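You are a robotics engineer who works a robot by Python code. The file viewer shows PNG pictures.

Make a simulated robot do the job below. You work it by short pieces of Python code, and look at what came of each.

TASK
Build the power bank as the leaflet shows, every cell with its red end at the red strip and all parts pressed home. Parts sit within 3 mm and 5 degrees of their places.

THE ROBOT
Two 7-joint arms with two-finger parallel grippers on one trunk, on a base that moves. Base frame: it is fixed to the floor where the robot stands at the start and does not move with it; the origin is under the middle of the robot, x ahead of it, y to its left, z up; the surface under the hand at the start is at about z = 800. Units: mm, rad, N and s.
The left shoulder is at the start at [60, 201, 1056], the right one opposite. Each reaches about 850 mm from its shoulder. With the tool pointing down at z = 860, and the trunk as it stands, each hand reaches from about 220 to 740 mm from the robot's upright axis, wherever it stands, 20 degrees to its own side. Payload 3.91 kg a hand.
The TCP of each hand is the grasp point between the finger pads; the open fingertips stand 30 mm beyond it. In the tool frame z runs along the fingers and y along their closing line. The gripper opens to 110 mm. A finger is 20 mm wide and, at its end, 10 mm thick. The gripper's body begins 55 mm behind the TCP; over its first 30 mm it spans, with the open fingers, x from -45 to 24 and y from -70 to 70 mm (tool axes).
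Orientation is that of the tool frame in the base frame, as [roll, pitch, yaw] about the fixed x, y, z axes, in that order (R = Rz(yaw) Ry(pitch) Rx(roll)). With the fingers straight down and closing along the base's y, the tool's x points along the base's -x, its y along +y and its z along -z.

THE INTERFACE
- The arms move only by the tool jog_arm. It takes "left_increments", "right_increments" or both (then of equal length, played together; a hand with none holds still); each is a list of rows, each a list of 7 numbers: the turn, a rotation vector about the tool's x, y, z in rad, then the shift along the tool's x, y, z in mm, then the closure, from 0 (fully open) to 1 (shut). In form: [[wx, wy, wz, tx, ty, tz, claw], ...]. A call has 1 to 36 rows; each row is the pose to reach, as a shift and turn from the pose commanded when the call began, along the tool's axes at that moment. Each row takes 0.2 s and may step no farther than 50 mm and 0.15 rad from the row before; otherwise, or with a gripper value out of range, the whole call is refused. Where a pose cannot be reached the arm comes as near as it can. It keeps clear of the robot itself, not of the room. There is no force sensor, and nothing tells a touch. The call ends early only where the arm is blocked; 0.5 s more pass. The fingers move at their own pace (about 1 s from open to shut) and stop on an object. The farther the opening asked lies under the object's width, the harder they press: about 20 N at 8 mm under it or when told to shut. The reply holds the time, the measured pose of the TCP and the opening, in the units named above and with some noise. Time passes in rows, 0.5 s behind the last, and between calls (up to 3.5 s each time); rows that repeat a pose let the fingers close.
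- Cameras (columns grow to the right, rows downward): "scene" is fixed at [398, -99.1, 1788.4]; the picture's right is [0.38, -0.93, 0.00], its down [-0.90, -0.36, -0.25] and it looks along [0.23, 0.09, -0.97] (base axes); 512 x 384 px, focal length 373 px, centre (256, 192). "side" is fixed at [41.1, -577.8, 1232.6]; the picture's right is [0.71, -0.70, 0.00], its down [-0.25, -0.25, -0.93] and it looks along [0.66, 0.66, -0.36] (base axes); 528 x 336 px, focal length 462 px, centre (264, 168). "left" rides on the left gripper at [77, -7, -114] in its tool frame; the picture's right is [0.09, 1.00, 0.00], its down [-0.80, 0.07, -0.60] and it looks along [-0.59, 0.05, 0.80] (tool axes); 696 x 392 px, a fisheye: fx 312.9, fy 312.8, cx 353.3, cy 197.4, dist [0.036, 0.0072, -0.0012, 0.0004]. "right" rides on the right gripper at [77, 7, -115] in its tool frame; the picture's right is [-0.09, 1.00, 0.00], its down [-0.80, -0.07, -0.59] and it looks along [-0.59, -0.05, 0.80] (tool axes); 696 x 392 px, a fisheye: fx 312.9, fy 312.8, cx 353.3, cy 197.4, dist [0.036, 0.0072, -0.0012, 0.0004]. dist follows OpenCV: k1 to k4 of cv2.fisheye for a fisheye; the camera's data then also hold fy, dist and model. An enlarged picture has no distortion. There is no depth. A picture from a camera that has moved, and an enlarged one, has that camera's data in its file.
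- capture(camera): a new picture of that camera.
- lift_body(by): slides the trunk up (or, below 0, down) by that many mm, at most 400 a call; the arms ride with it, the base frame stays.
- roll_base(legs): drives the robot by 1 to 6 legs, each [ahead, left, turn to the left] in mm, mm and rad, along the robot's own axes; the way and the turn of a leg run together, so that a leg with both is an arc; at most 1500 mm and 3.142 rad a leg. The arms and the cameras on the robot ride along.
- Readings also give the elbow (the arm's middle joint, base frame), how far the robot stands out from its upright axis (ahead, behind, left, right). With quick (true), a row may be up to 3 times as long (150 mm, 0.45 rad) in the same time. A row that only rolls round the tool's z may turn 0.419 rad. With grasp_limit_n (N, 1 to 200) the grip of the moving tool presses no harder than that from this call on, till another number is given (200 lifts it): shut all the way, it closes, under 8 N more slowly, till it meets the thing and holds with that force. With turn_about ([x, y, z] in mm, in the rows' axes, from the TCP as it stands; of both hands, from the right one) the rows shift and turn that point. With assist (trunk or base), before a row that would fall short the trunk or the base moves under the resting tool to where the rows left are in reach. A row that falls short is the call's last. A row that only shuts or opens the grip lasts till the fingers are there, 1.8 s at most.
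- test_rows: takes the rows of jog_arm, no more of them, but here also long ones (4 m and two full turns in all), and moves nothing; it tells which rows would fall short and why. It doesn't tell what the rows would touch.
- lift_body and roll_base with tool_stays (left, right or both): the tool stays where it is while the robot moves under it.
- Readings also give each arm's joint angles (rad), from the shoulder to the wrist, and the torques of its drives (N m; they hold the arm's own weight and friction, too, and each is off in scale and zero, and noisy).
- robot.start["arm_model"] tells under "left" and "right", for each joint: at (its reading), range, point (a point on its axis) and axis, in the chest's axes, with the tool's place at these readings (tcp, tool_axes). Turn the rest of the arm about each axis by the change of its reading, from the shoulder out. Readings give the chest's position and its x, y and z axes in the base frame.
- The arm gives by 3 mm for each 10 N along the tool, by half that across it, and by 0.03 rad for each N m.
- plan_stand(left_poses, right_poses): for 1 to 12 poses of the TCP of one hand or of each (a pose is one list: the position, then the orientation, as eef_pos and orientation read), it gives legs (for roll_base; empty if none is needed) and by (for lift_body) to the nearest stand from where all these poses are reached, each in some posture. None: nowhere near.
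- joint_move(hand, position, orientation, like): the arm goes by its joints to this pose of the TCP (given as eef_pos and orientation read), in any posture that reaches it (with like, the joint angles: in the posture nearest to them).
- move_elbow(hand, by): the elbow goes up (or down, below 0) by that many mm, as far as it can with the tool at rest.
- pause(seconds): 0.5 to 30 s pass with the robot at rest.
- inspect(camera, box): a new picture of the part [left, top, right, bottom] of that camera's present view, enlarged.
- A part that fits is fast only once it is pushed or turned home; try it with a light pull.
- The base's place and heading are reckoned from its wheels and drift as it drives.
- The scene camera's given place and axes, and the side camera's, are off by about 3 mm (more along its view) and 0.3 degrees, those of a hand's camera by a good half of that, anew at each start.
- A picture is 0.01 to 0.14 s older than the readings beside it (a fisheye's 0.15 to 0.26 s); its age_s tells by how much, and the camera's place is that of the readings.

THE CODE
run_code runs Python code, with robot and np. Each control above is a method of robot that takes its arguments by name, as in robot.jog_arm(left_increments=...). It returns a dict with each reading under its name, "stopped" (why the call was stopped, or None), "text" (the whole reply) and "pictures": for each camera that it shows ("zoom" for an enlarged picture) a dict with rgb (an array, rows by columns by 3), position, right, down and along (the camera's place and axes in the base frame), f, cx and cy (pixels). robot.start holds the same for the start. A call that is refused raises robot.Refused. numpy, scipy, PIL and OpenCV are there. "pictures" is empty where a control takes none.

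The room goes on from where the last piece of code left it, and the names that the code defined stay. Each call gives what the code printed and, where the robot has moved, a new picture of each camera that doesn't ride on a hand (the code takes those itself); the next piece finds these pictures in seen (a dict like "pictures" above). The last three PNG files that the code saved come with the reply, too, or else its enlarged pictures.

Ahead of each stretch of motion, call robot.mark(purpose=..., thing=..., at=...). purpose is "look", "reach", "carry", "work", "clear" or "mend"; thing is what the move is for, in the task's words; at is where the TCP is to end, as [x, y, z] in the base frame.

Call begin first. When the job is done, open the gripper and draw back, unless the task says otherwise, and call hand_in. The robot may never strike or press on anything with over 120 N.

Request:
begin()

```text
The code runs in /workdir/runs/start0.
clock: 0.0
left_eef_pos: [411.3, 171.5, 1138.9]
left_orientation: [-3.142, -0.002, 3.14]
left_opening: 110.0
left_joint angles: [-0.391, 0.204, -0.049, 1.593, -0.321, 1.471, 0.394]
left_joint torques: [-2.96, -7.81, 1.66, -7.06, 0.04, 0.04, -0.01]
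left_elbow: [122.2, 292.6, 1374.2]
right_eef_pos: [406.4, -182.8, 1091.4]
right_orientation: [3.141, -0.001, -3.141]
right_opening: 110.1
right_joint angles: [-0.152, 0.202, 0.154, 1.735, -0.375, 1.333, 0.417]
right_joint torques: [-3.01, -7.89, 2.33, -5.78, 0.06, 0.03, -0.06]
right_elbow: [126.9, -303.7, 1370.2]
trunk travel left (down, up): [-500.0, 90.0]
robot x, y, heading: [1.3, -2.5, 0.001]
stands out: [461.0, 287.0, 361.0, 376.0]
chest position: [0.8, -0.2, 1055.5]
chest axes: [[1.0, 0.0, -0.0015], [0.0, 1.0, 0.0], [0.0015, 0.0, 1.0]]
at 0 s; pictures: scene, side
```

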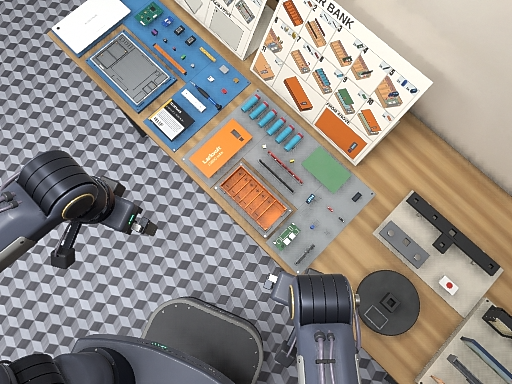

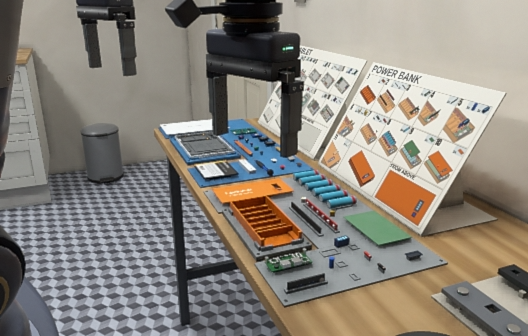

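```python
from PIL import Image
import numpy as np, os
print(robot.start.keys())
def save(p,name):
    Image.fromarray(np.asarray(p['rgb']).astype(np.uint8)).save(name)
r=robot.inspect(camera='side',box=[320,55,510,240])
print(r['text'])
p=r['pictures']['zoom']; print(p['rgb'].shape, {k:v for k,v in p.items() if k!='rgb'})
save(p,'a.png')
r=robot.inspect(camera='scene',box=[245,0,440,170]); save(r['pictures']['zoom'],'b.png')
r=robot.inspect(camera='scene',box=[180,85,380,280]); save(r['pictures']['zoom'],'c.png')
print(robot.start['arm_model'])
```

```text
dict_keys(['stopped', 'text', 'clock', 'left_eef_pos', 'left_orientation', 'left_opening', 'left_joint angles', 'left_joint torques', 'left_elbow', 'right_eef_pos', 'right_orientation', 'right_opening', 'right_joint angles', 'right_joint torques', 'right_elbow', 'trunk travel left (down, up)', 'robot x, y, heading', 'stands out', 'chest position', 'chest axes', 'pictures', 'arm_model'])
1.82 times; it has an f, cx and cy of its own
(336, 528, 3) {'position': array([  41.1, -577.8, 1232.6]), 'right': array([ 0.7111, -0.7031,  0.    ]), 'down': array([-0.2498, -0.2526, -0.9348]), 'along': array([ 0.6572,  0.6647, -0.3552]), 'f': 838.3, 'cx': 48.5, 'cy': 205.2, 'age_s': 0.111}
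{'left': {'at': [-0.39095, 0.20368, -0.04922, 1.59401, -0.32079, 1.47061, 0.39479], 'range': [[-2.25147, 2.25147], [-1.46608, 2.05949], [-2.56563, 2.56563], [0.03491, 2.6529], [-2.86234, 2.86234], [-2.00713, 2.00713], [-3.00197, 3.00197]], 'point': [[58.7, 146.3, -150.9], [58.5, 201.5, 0.3], [77.3, 228.2, 96.3], [121.2, 290.5, 320.3], [212.9, 252.3, 310.5], [407.8, 171.1, 289.7], [408.0, 171.1, 219.7]], 'axis': [[-0.0014, 0.3429, 0.9394], [0.3816, 0.8685, -0.3165], [-0.1857, -0.2634, -0.9467], [0.3365, 0.8881, -0.3131], [-0.9187, 0.3827, 0.0981], [0.3846, 0.9231, 0.0007], [-0.0019, 0.0001, 1.0]], 'slides': [False, False, False, False, False, False, False], 'tcp': [408.2, 171.1, 84.7], 'tool_axes': [[-1.0, 0.0, -0.0019], [0.0, 1.0, -0.0001], [0.0019, -0.0001, -1.0]]}, 'right': {'at': [-0.15097, 0.20228, 0.15394, 1.73416, -0.37542, 1.33343, 0.41644], 'range': [[-2.25147, 2.25147], [-1.46608, 2.05949], [-2.56563, 2.56563], [0.03491, 2.6529], [-2.86234, 2.86234], [-2.00713, 2.00713], [-3.00197, 3.00197]], 'point': [[58.7, -146.2, -150.9], [58.5, -201.4, 0.3], [78.5, -232.5, 94.7], [125.1, -305.3, 315.0], [213.9, -266.1, 291.7], [402.7, -182.8, 242.1], [402.8, -182.8, 172.1]], 'axis': [[0.0014, 0.3429, -0.9394], [-0.1509, 0.9287, 0.3387], [0.1972, -0.3075, 0.9309], [-0.2977, 0.8859, 0.3557], [0.8896, 0.3926, -0.2334], [-0.404, 0.9148, -0.0008], [0.002, 0.0, -1.0]], 'slides': [False, False, False, False, False, False, False], 'tcp': [403.1, -182.8, 37.1], 'tool_axes': [[-1.0, 0.0005, -0.002], [0.0005, 1.0, 0.0], [0.002, 0.0, -1.0]]}}
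at 0 s; pictures: a.png, b.png, c.png
```

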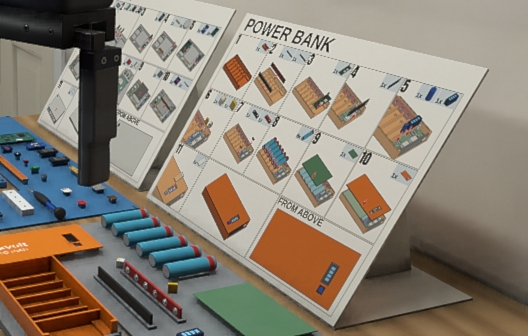

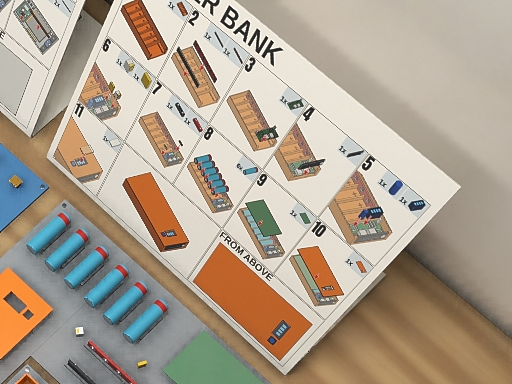

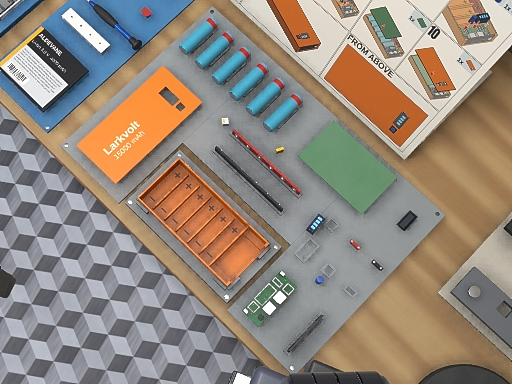

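```python
import cv2
def zoom(cam,box):
    return robot.inspect(camera=cam,box=[float(b) for b in box])['pictures']['zoom']
def big(p,name,s=2):
    im=np.asarray(p['rgb']).astype(np.uint8)
    im=cv2.resize(im,None,fx=s,fy=s,interpolation=cv2.INTER_CUBIC)
    Image.fromarray(im).save(name)
p=zoom('scene',[265,0,350,64]); print(p['f'],p['rgb'].shape); big(p,'a.png')
p=zoom('scene',[320,30,405,94]); big(p,'b.png')
p=zoom('scene',[345,60,430,124]); big(p,'c.png')
```

```text
2240.5 (384, 512, 3)
at 0 s; pictures: a.png, b.png, c.png
```

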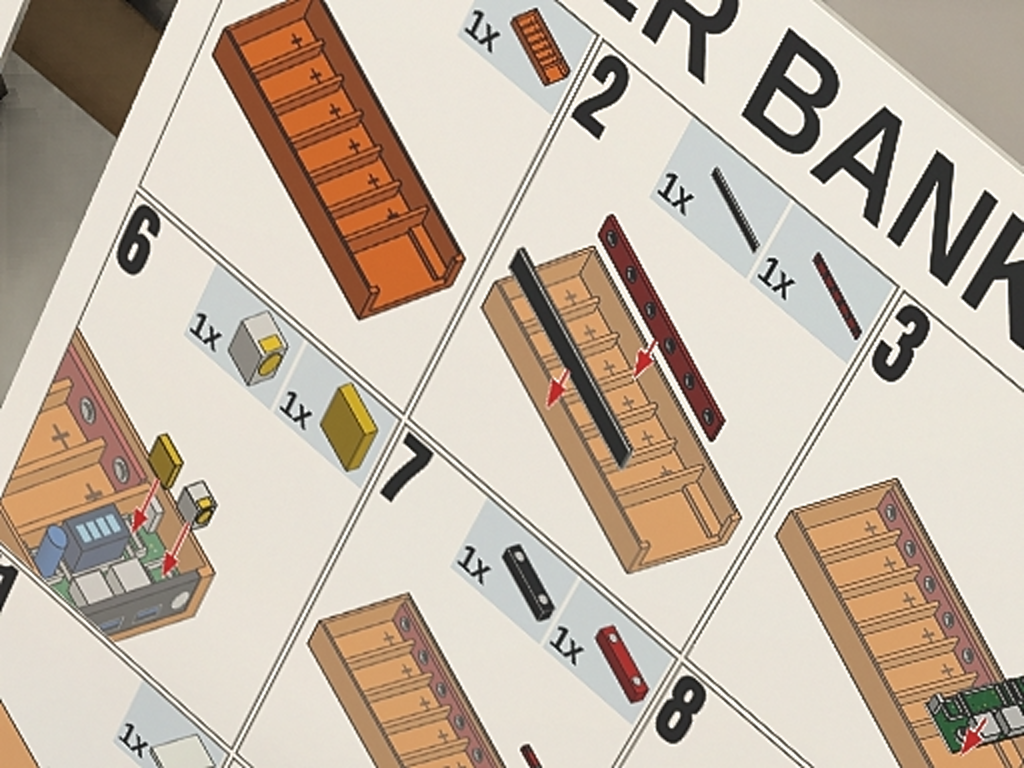

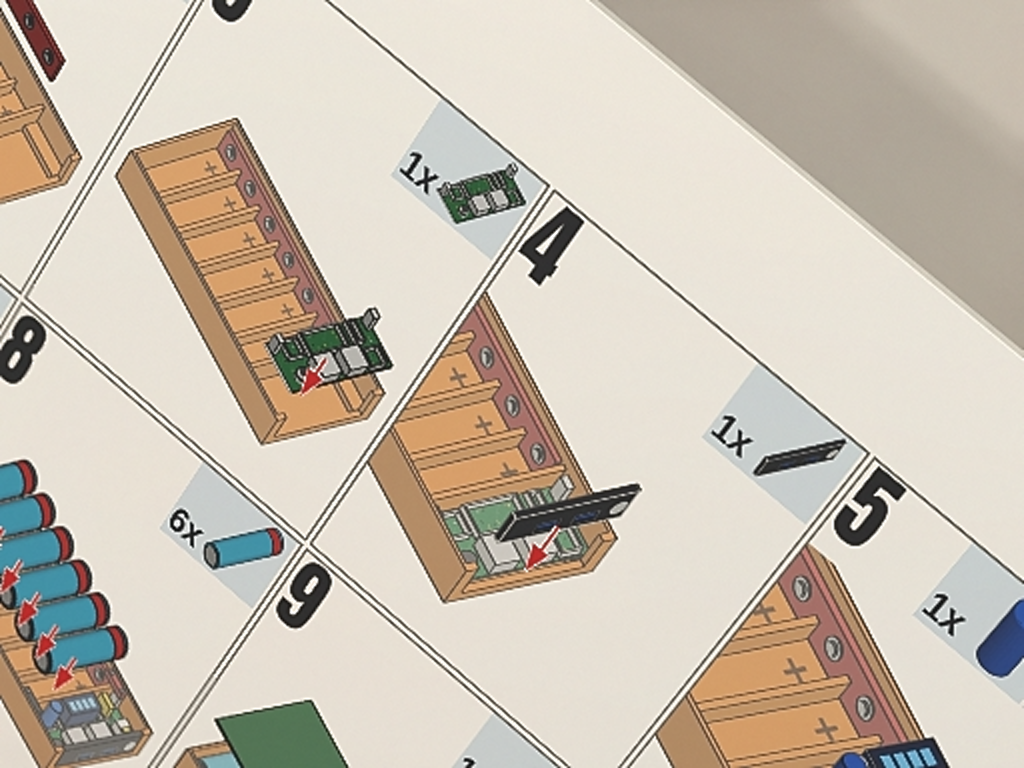

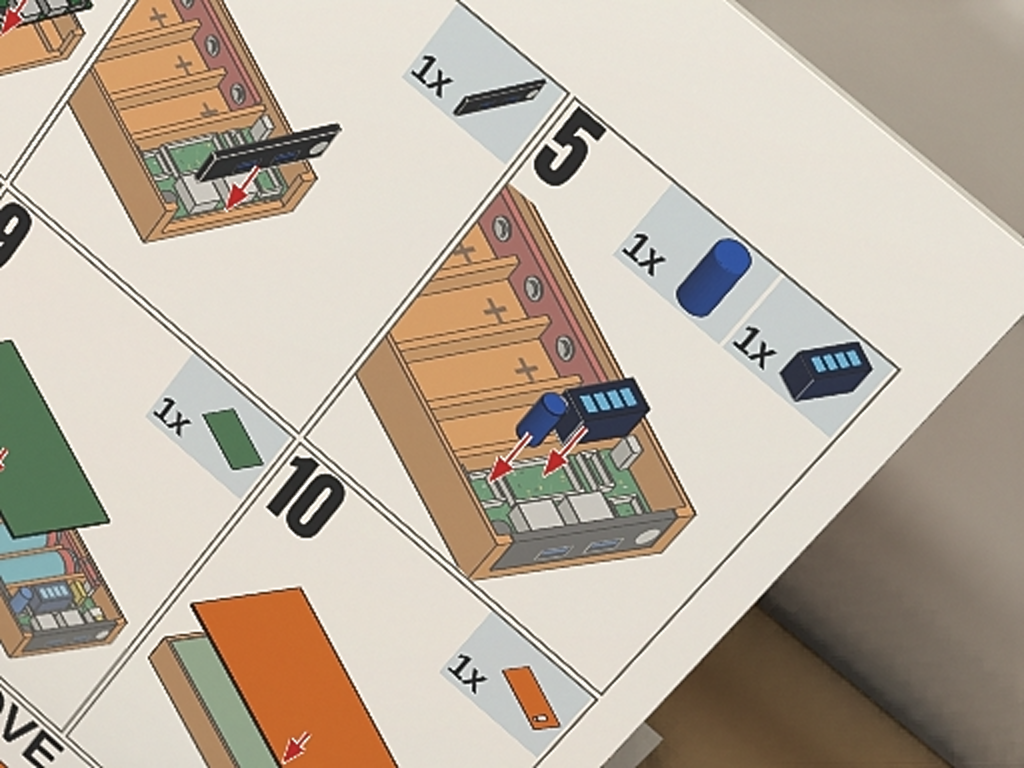

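```python
p=zoom('scene',[245,25,330,89]); big(p,'a.png')
p=zoom('scene',[280,55,365,119]); big(p,'b.png')
p=zoom('scene',[310,85,395,165]); big(p,'c.png')
```

```text
at 0 s; pictures: a.png, b.png, c.png
```

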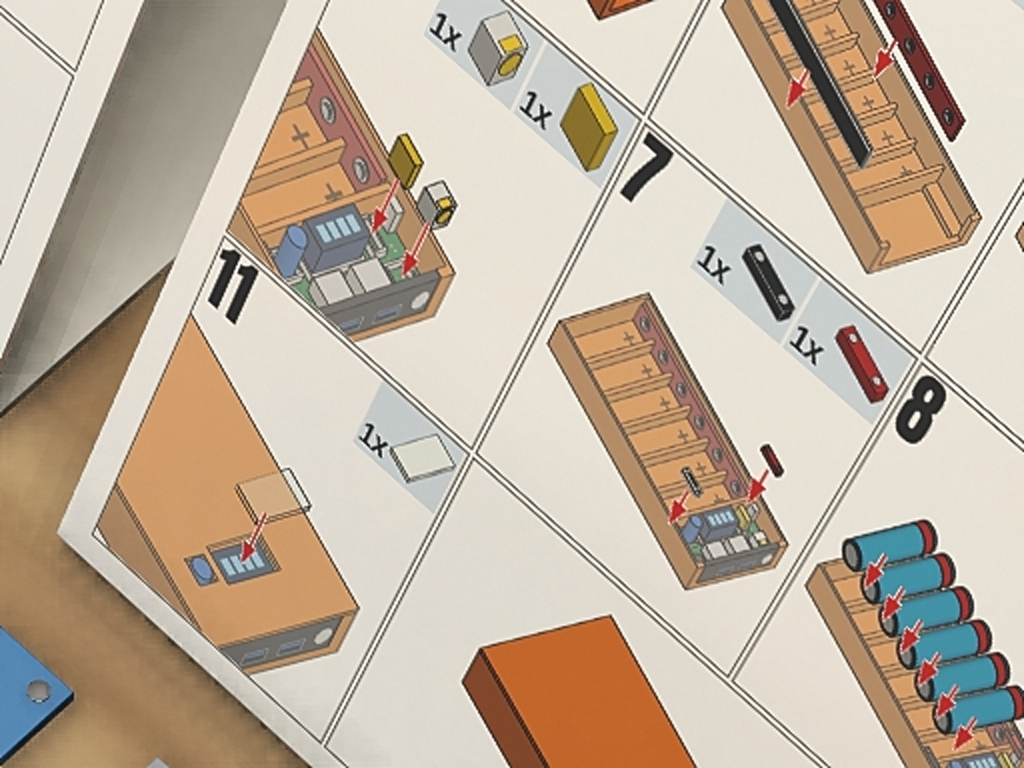

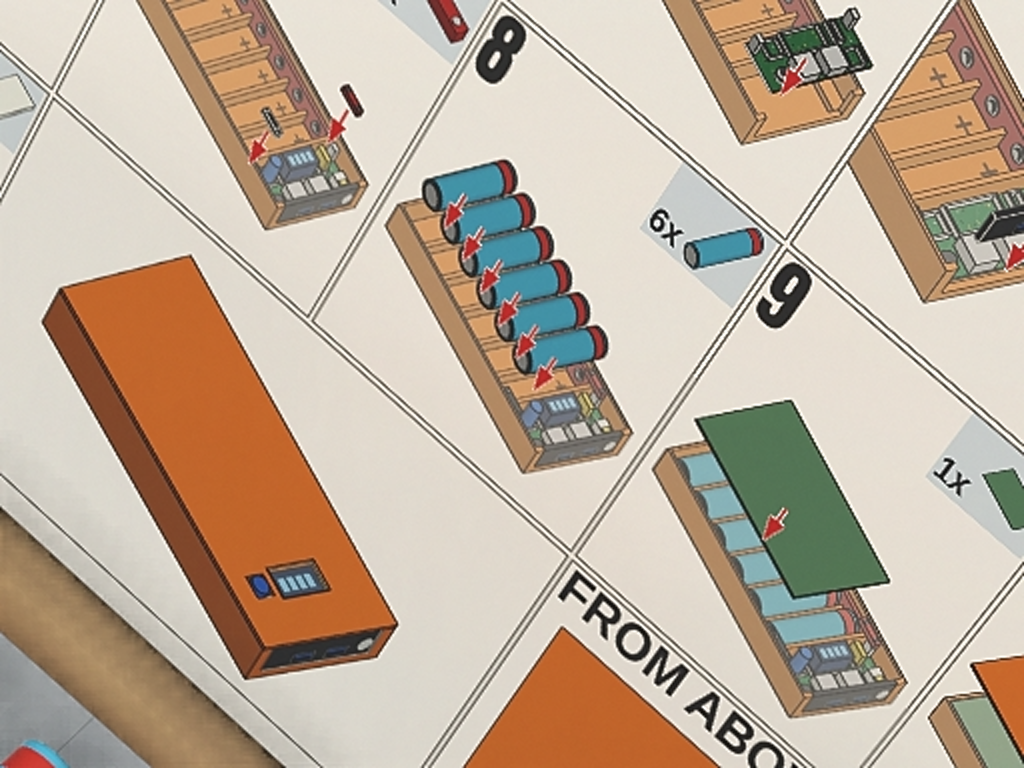

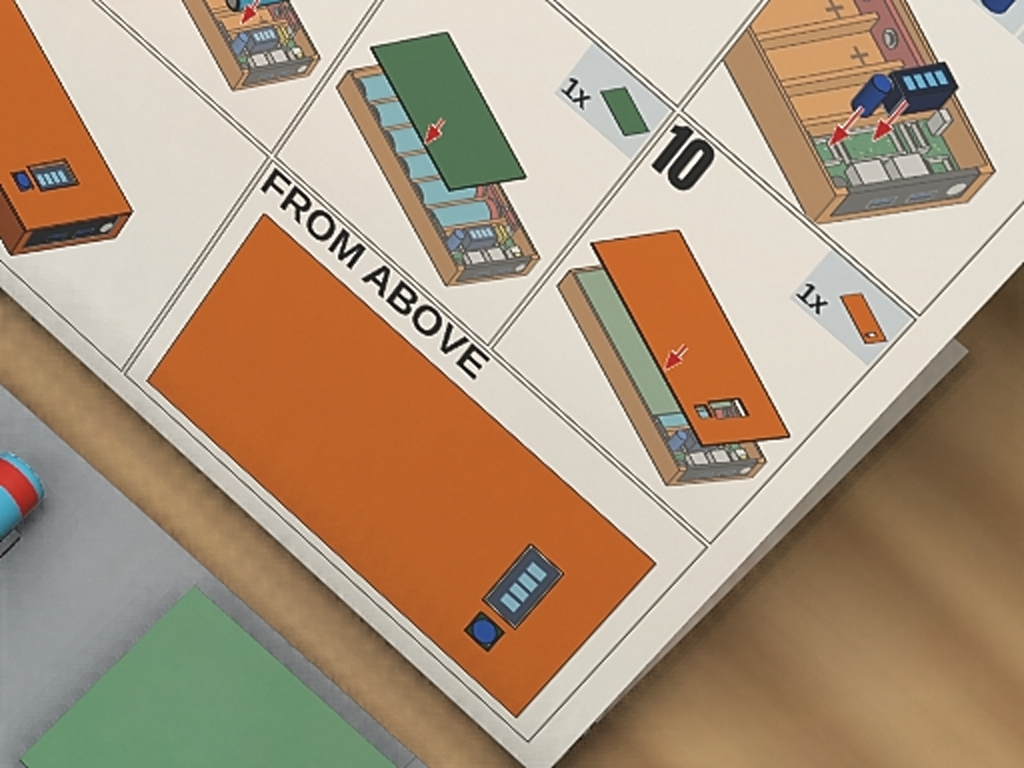

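```python
p=zoom('scene',[215,155,300,240]); big(p,'a.png',2.4)
p=zoom('scene',[262,205,347,269]); big(p,'b.png',2.4)
p=zoom('scene',[290,170,375,234]); big(p,'c.png',2.4)
```

```text
at 0 s; pictures: a.png, b.png, c.png
```

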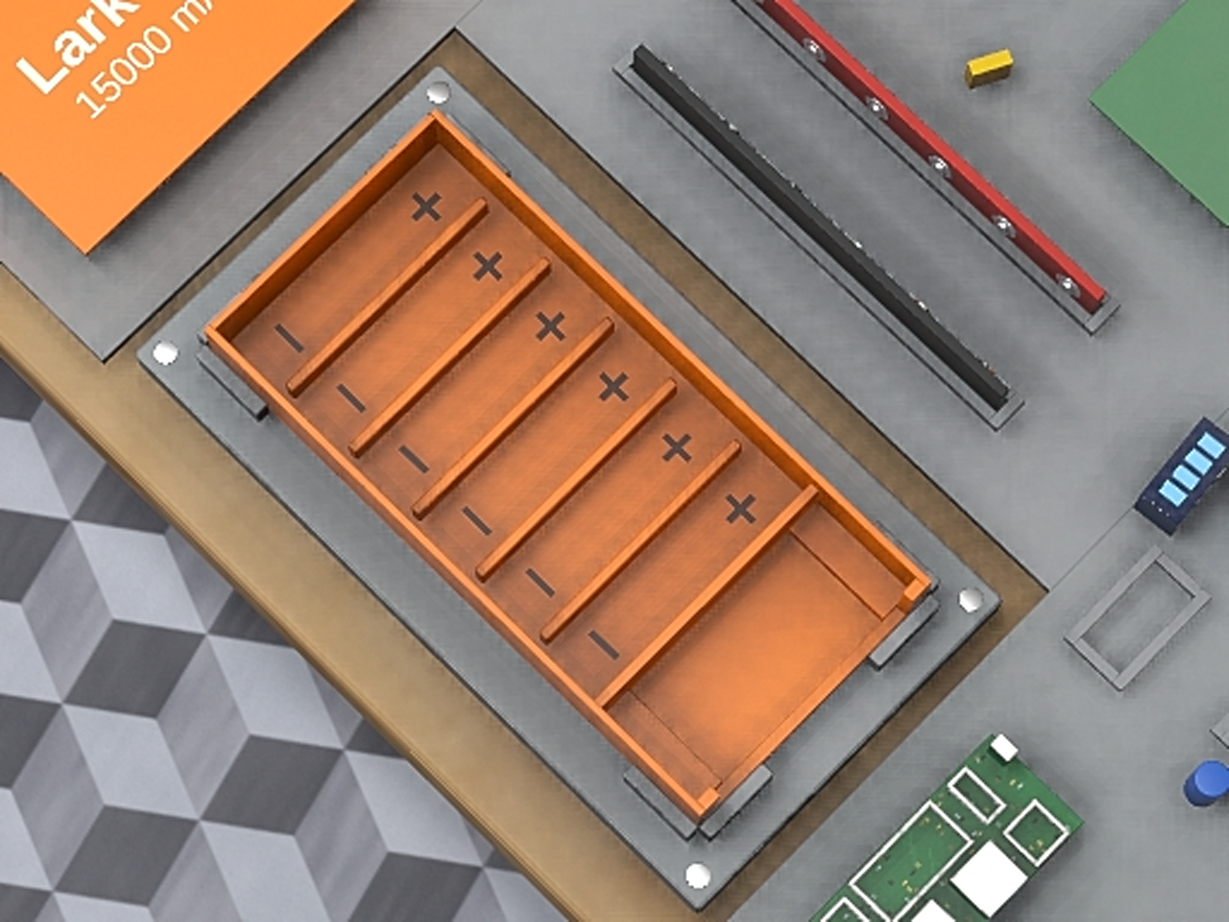

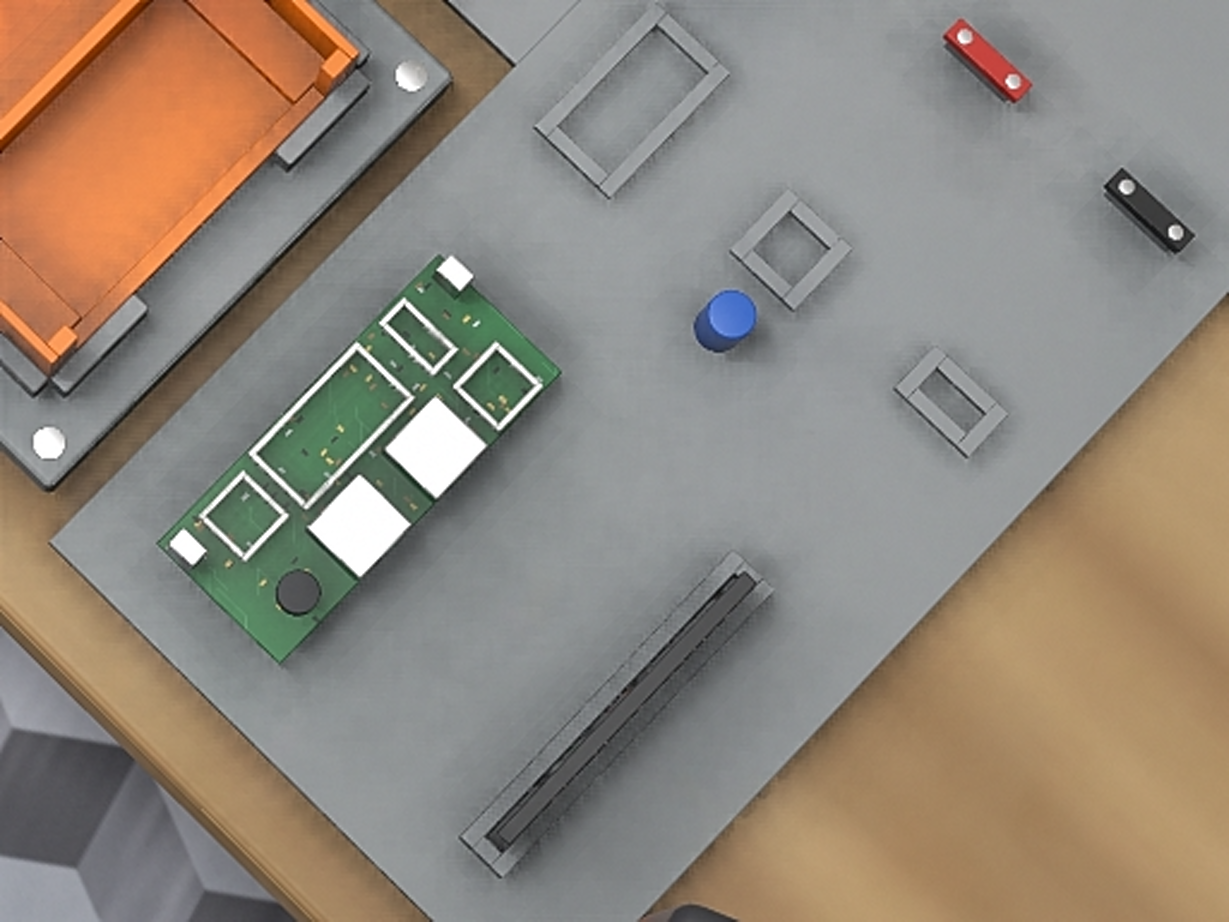

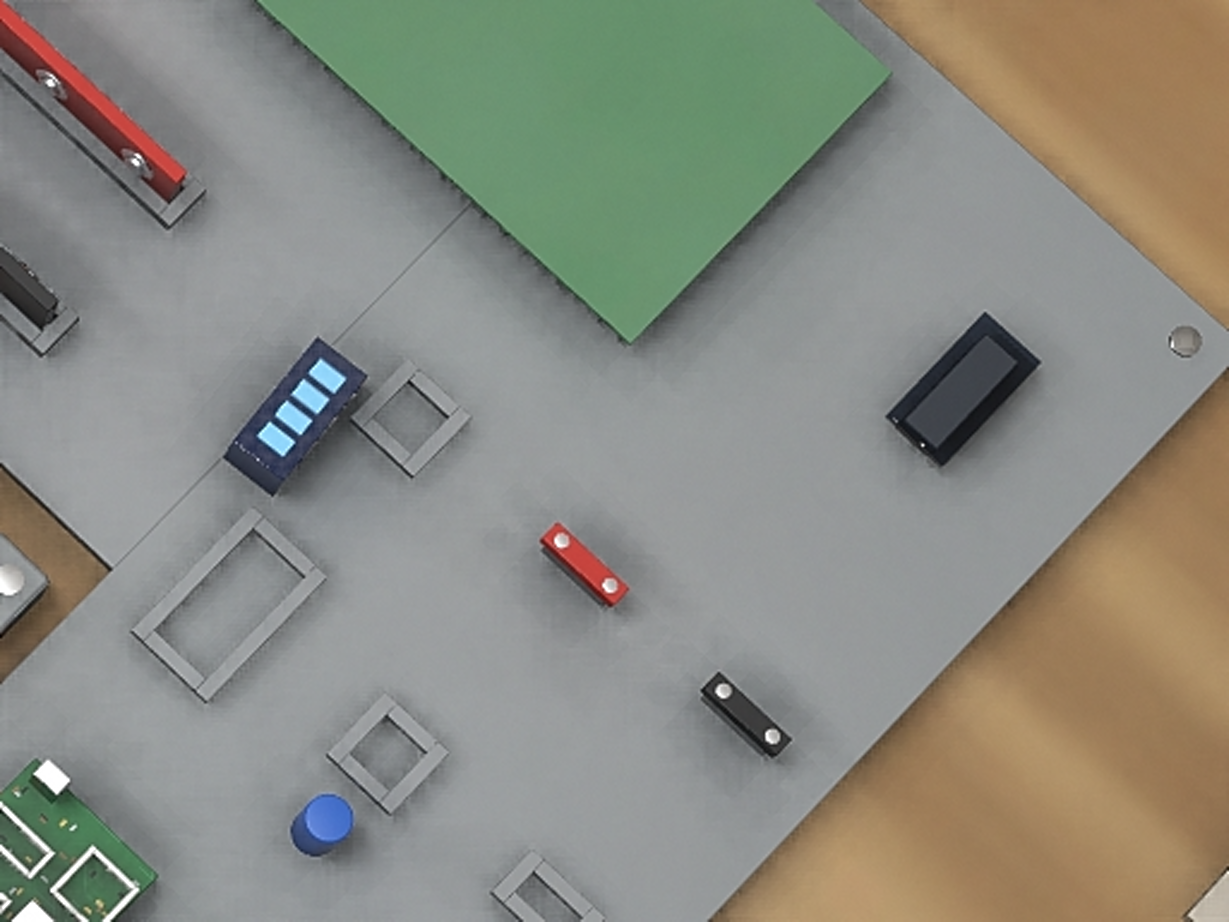

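```python
p=zoom('side',[255,240,343,296]); big(p,'a.png',2.4)
p=zoom('side',[320,225,408,281]); big(p,'b.png',2.4)
p=zoom('side',[225,190,325,260]); big(p,'c.png',2.4)
```

```text
at 0 s; pictures: a.png, b.png, c.png
```

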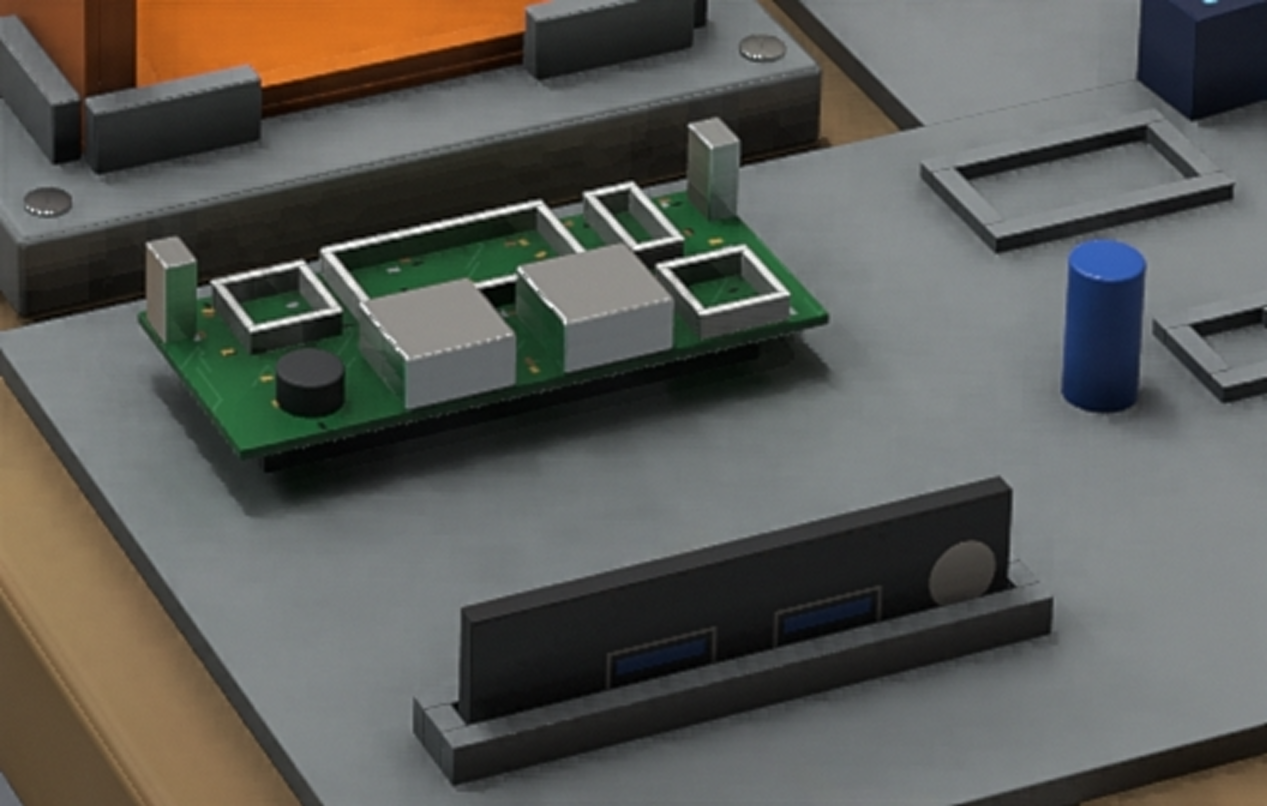

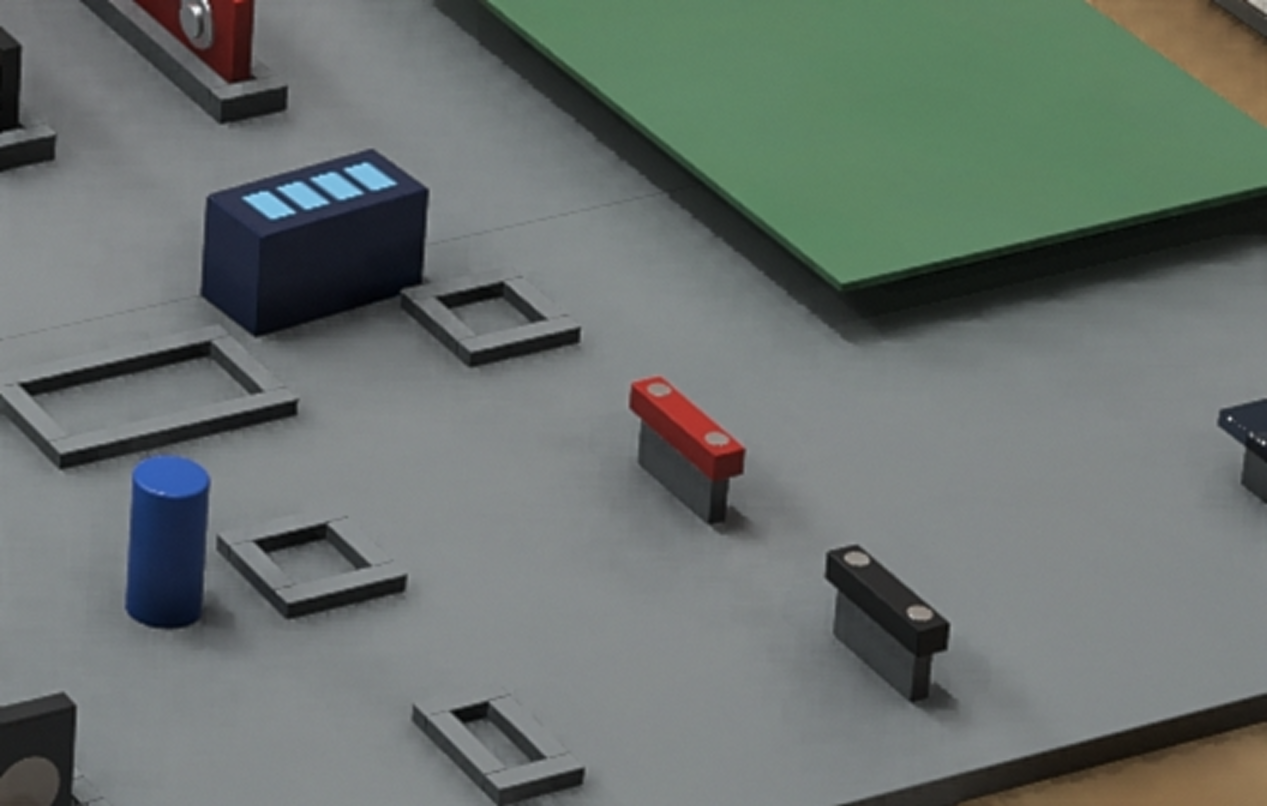

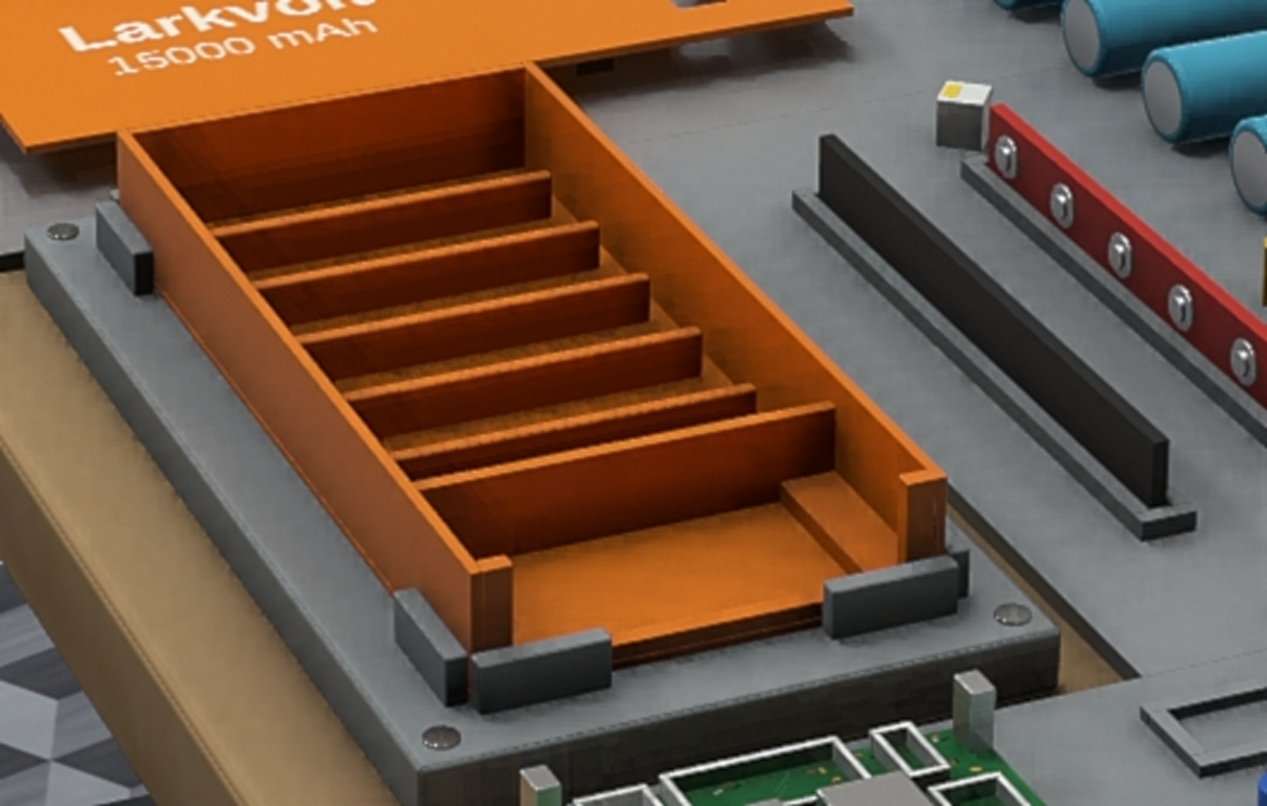

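```python
p=zoom('scene',[238,88,323,168]); big(p,'a.png',2.4)
p=zoom('scene',[180,105,275,185]); big(p,'b.png',2.4)
p=zoom('side',[280,165,368,221]); big(p,'c.png',2.4)
```

```text
at 0 s; pictures: a.png, b.png, c.png
```

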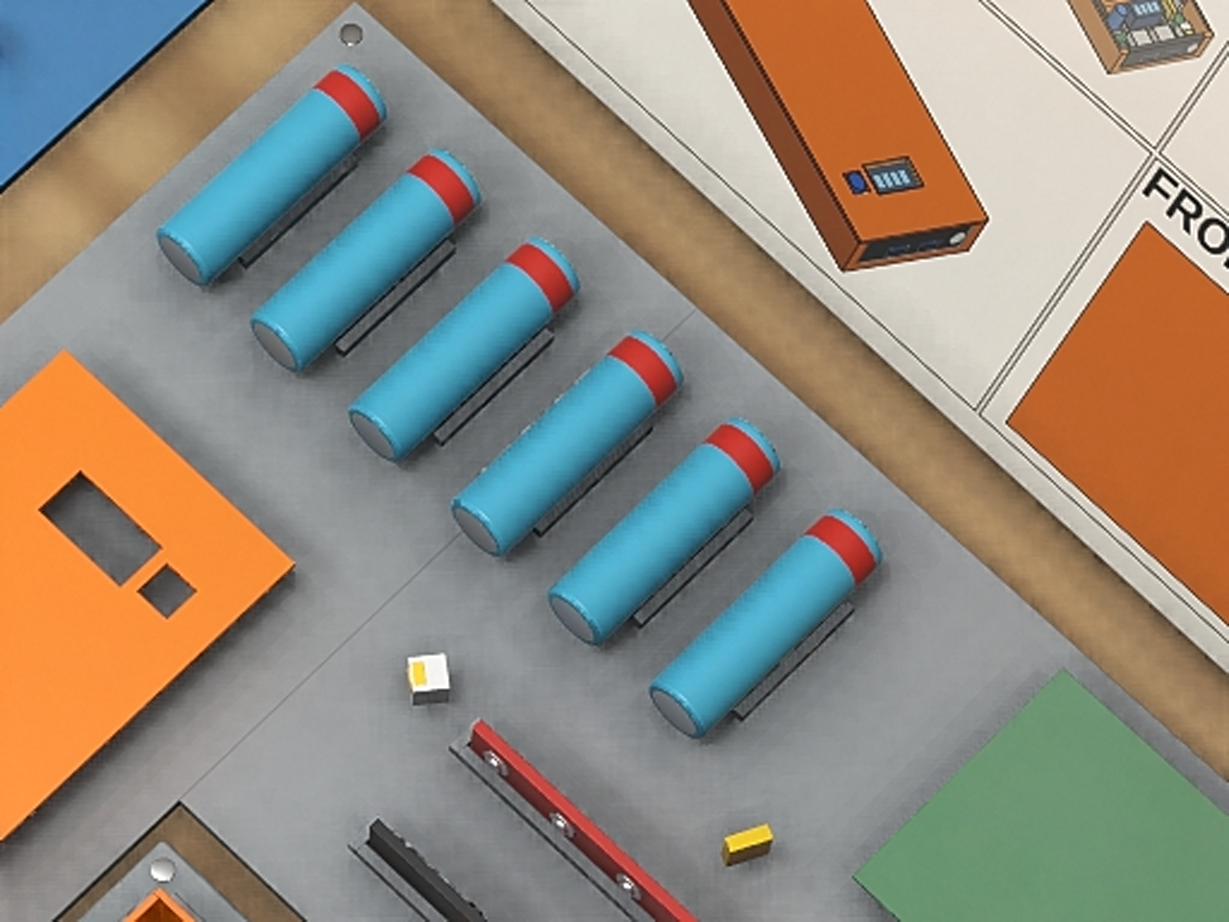

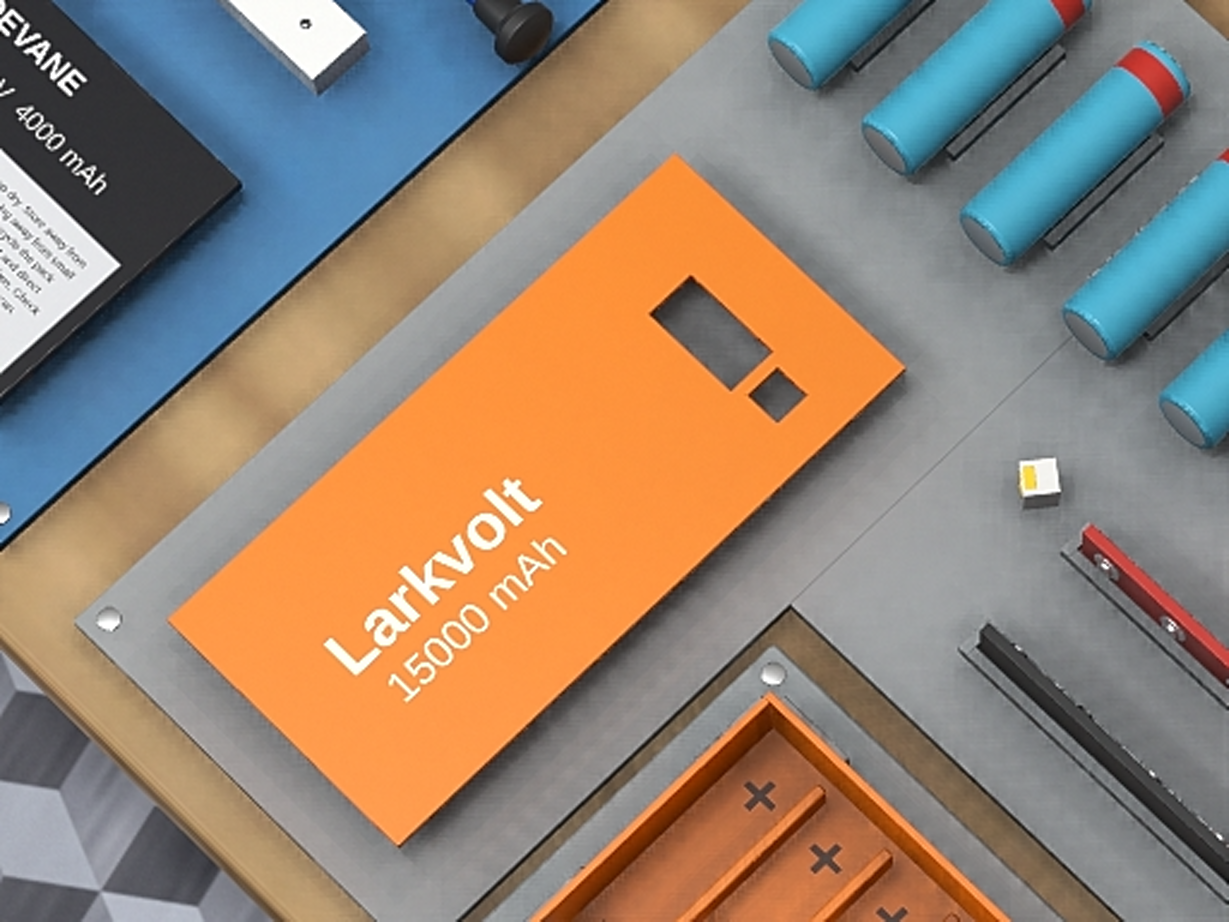

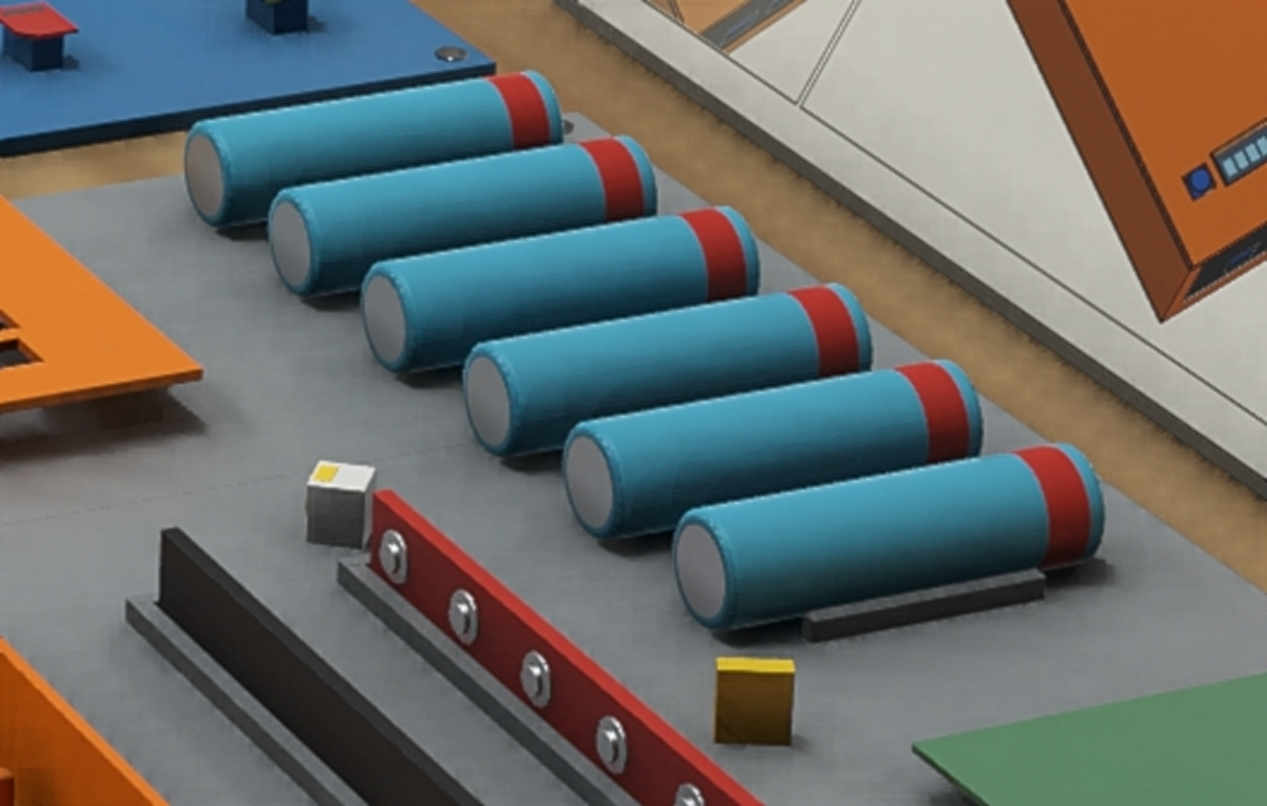

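```python
p=zoom('side',[345,205,450,275]); big(p,'a.png',2.4)
p=zoom('side',[205,168,300,225]); big(p,'b.png',2.4)
p=zoom('scene',[250,135,335,199]); big(p,'c.png',2.4)
```

```text
at 0 s; pictures: a.png, b.png, c.png
```

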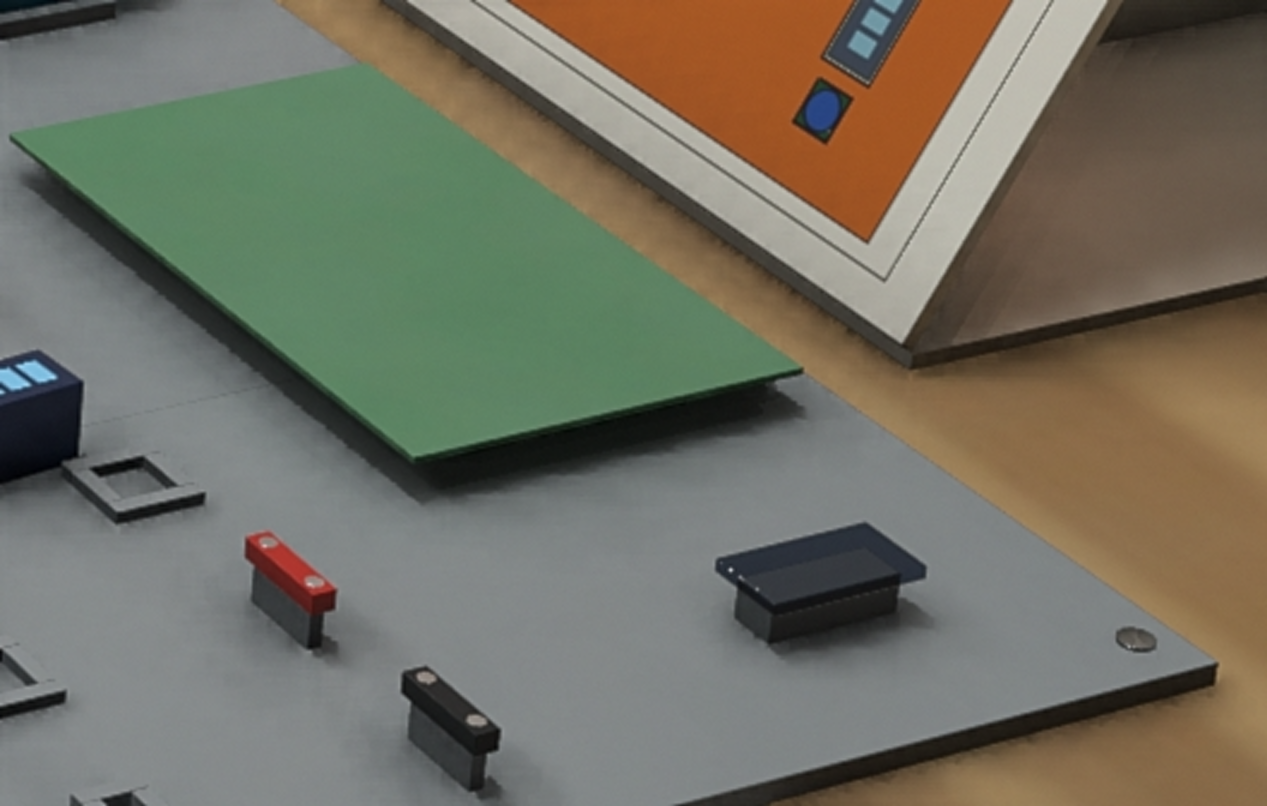

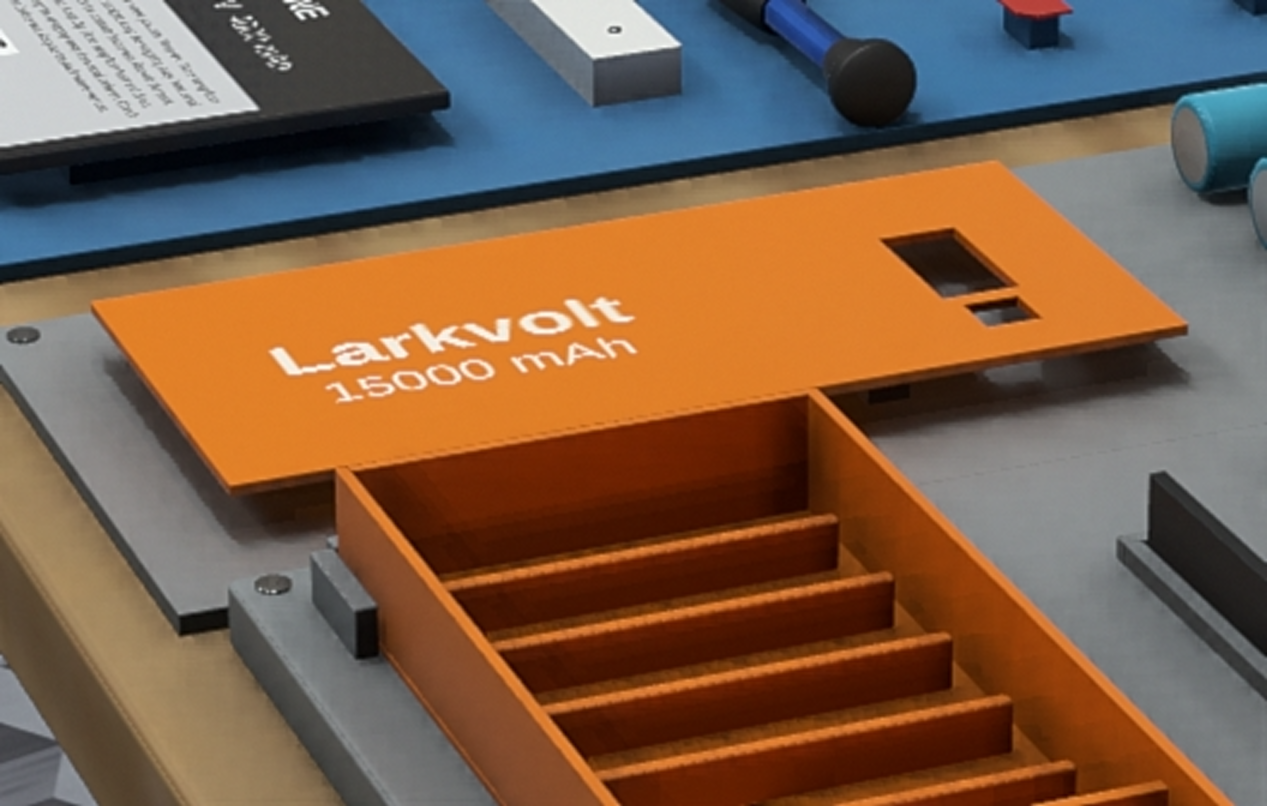

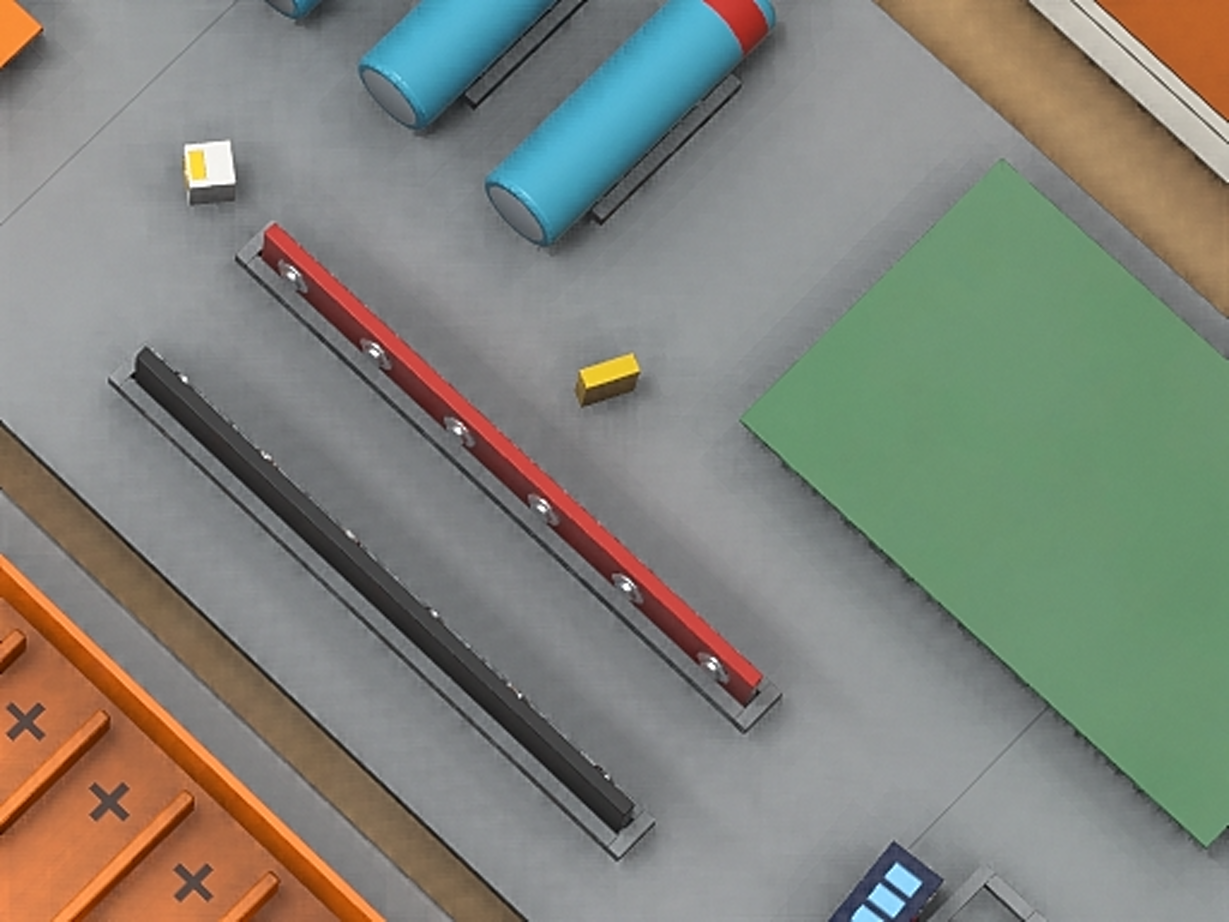

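```python
r=robot.capture(camera='right'); print(r['text']); pr0=r['pictures']['right']; print({k:v for k,v in pr0.items() if k!='rgb'}); big(pr0,'a.png',1.8)
r=robot.capture(camera='left'); pl0=r['pictures']['left']; big(pl0,'b.png',1.8)
print({k:v for k,v in pl0.items() if k!='rgb'})
for box in ([0,0,85.3333,64],[100,100,185.3333,164],[100,100,185,164],[100,100,180,160]):
    p=zoom('scene',box); print(box,p['f'],p['cx'],p['cy'],p['rgb'].shape)
for box in ([0,0,88,56],[100,100,188,156]):
    p=zoom('side',box); print(box,p['f'],p['cx'],p['cy'],p['rgb'].shape)
print({k:v for k,v in robot.start['pictures']['scene'].items() if k!='rgb'})
print({k:v for k,v in robot.start['pictures']['side'].items() if k!='rgb'})
```

```text
taken
{'position': array([ 329.5, -176. , 1206.6]), 'right': array([8.96e-02, 9.96e-01, 8.00e-04]), 'down': array([ 0.801 , -0.0725,  0.5943]), 'along': array([ 0.592 , -0.0527, -0.8042]), 'f': 312.9, 'cx': 353.3, 'cy': 197.4, 'fy': 312.8, 'dist': array([ 0.036 ,  0.0072, -0.0012,  0.0004]), 'model': 'fisheye', 'age_s': 0.177}
{'position': array([ 332.8,  163.8, 1253.8]), 'right': array([-8.840e-02,  9.961e-01,  2.000e-04]), 'down': array([0.8015, 0.071 , 0.5939]), 'along': array([ 0.5915,  0.0526, -0.8046]), 'f': 312.9, 'cx': 353.3, 'cy': 197.4, 'fy': 312.8, 'dist': array([ 0.036 ,  0.0072, -0.0012,  0.0004]), 'model': 'fisheye', 'age_s': 0.225}
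[0, 0, 85.3333, 64] 2240.5 1536.0 1152.0 (384, 512, 3)
[100, 100, 185.3333, 164] 2240.5 936.1 552.0 (384, 512, 3)
[100, 100, 185, 164] 2240.5 937.0 552.0 (384, 512, 3)
[100, 100, 180, 160] 2389.9 998.4 588.8 (384, 512, 3)
[0, 0, 88, 56] 2769.5 1584.0 1008.0 (336, 528, 3)
[100, 100, 188, 156] 2769.5 984.0 408.0 (336, 528, 3)
{'position': array([ 398. ,  -99.1, 1788.4]), 'right': array([ 0.3753, -0.9269,  0.    ]), 'down': array([-0.8985, -0.3638, -0.2456]), 'along': array([ 0.2276,  0.0922, -0.9694]), 'f': 373.4, 'cx': 256.0, 'cy': 192.0, 'age_s': 0.117}
{'position': array([  41.1, -577.8, 1232.6]), 'right': array([ 0.7111, -0.7031,  0.    ]), 'down': array([-0.2498, -0.2526, -0.9348]), 'along': array([ 0.6572,  0.6647, -0.3552]), 'f': 461.6, 'cx': 264.0, 'cy': 168.0, 'age_s': 0.111}
at 0 s; pictures: a.png, b.png
```

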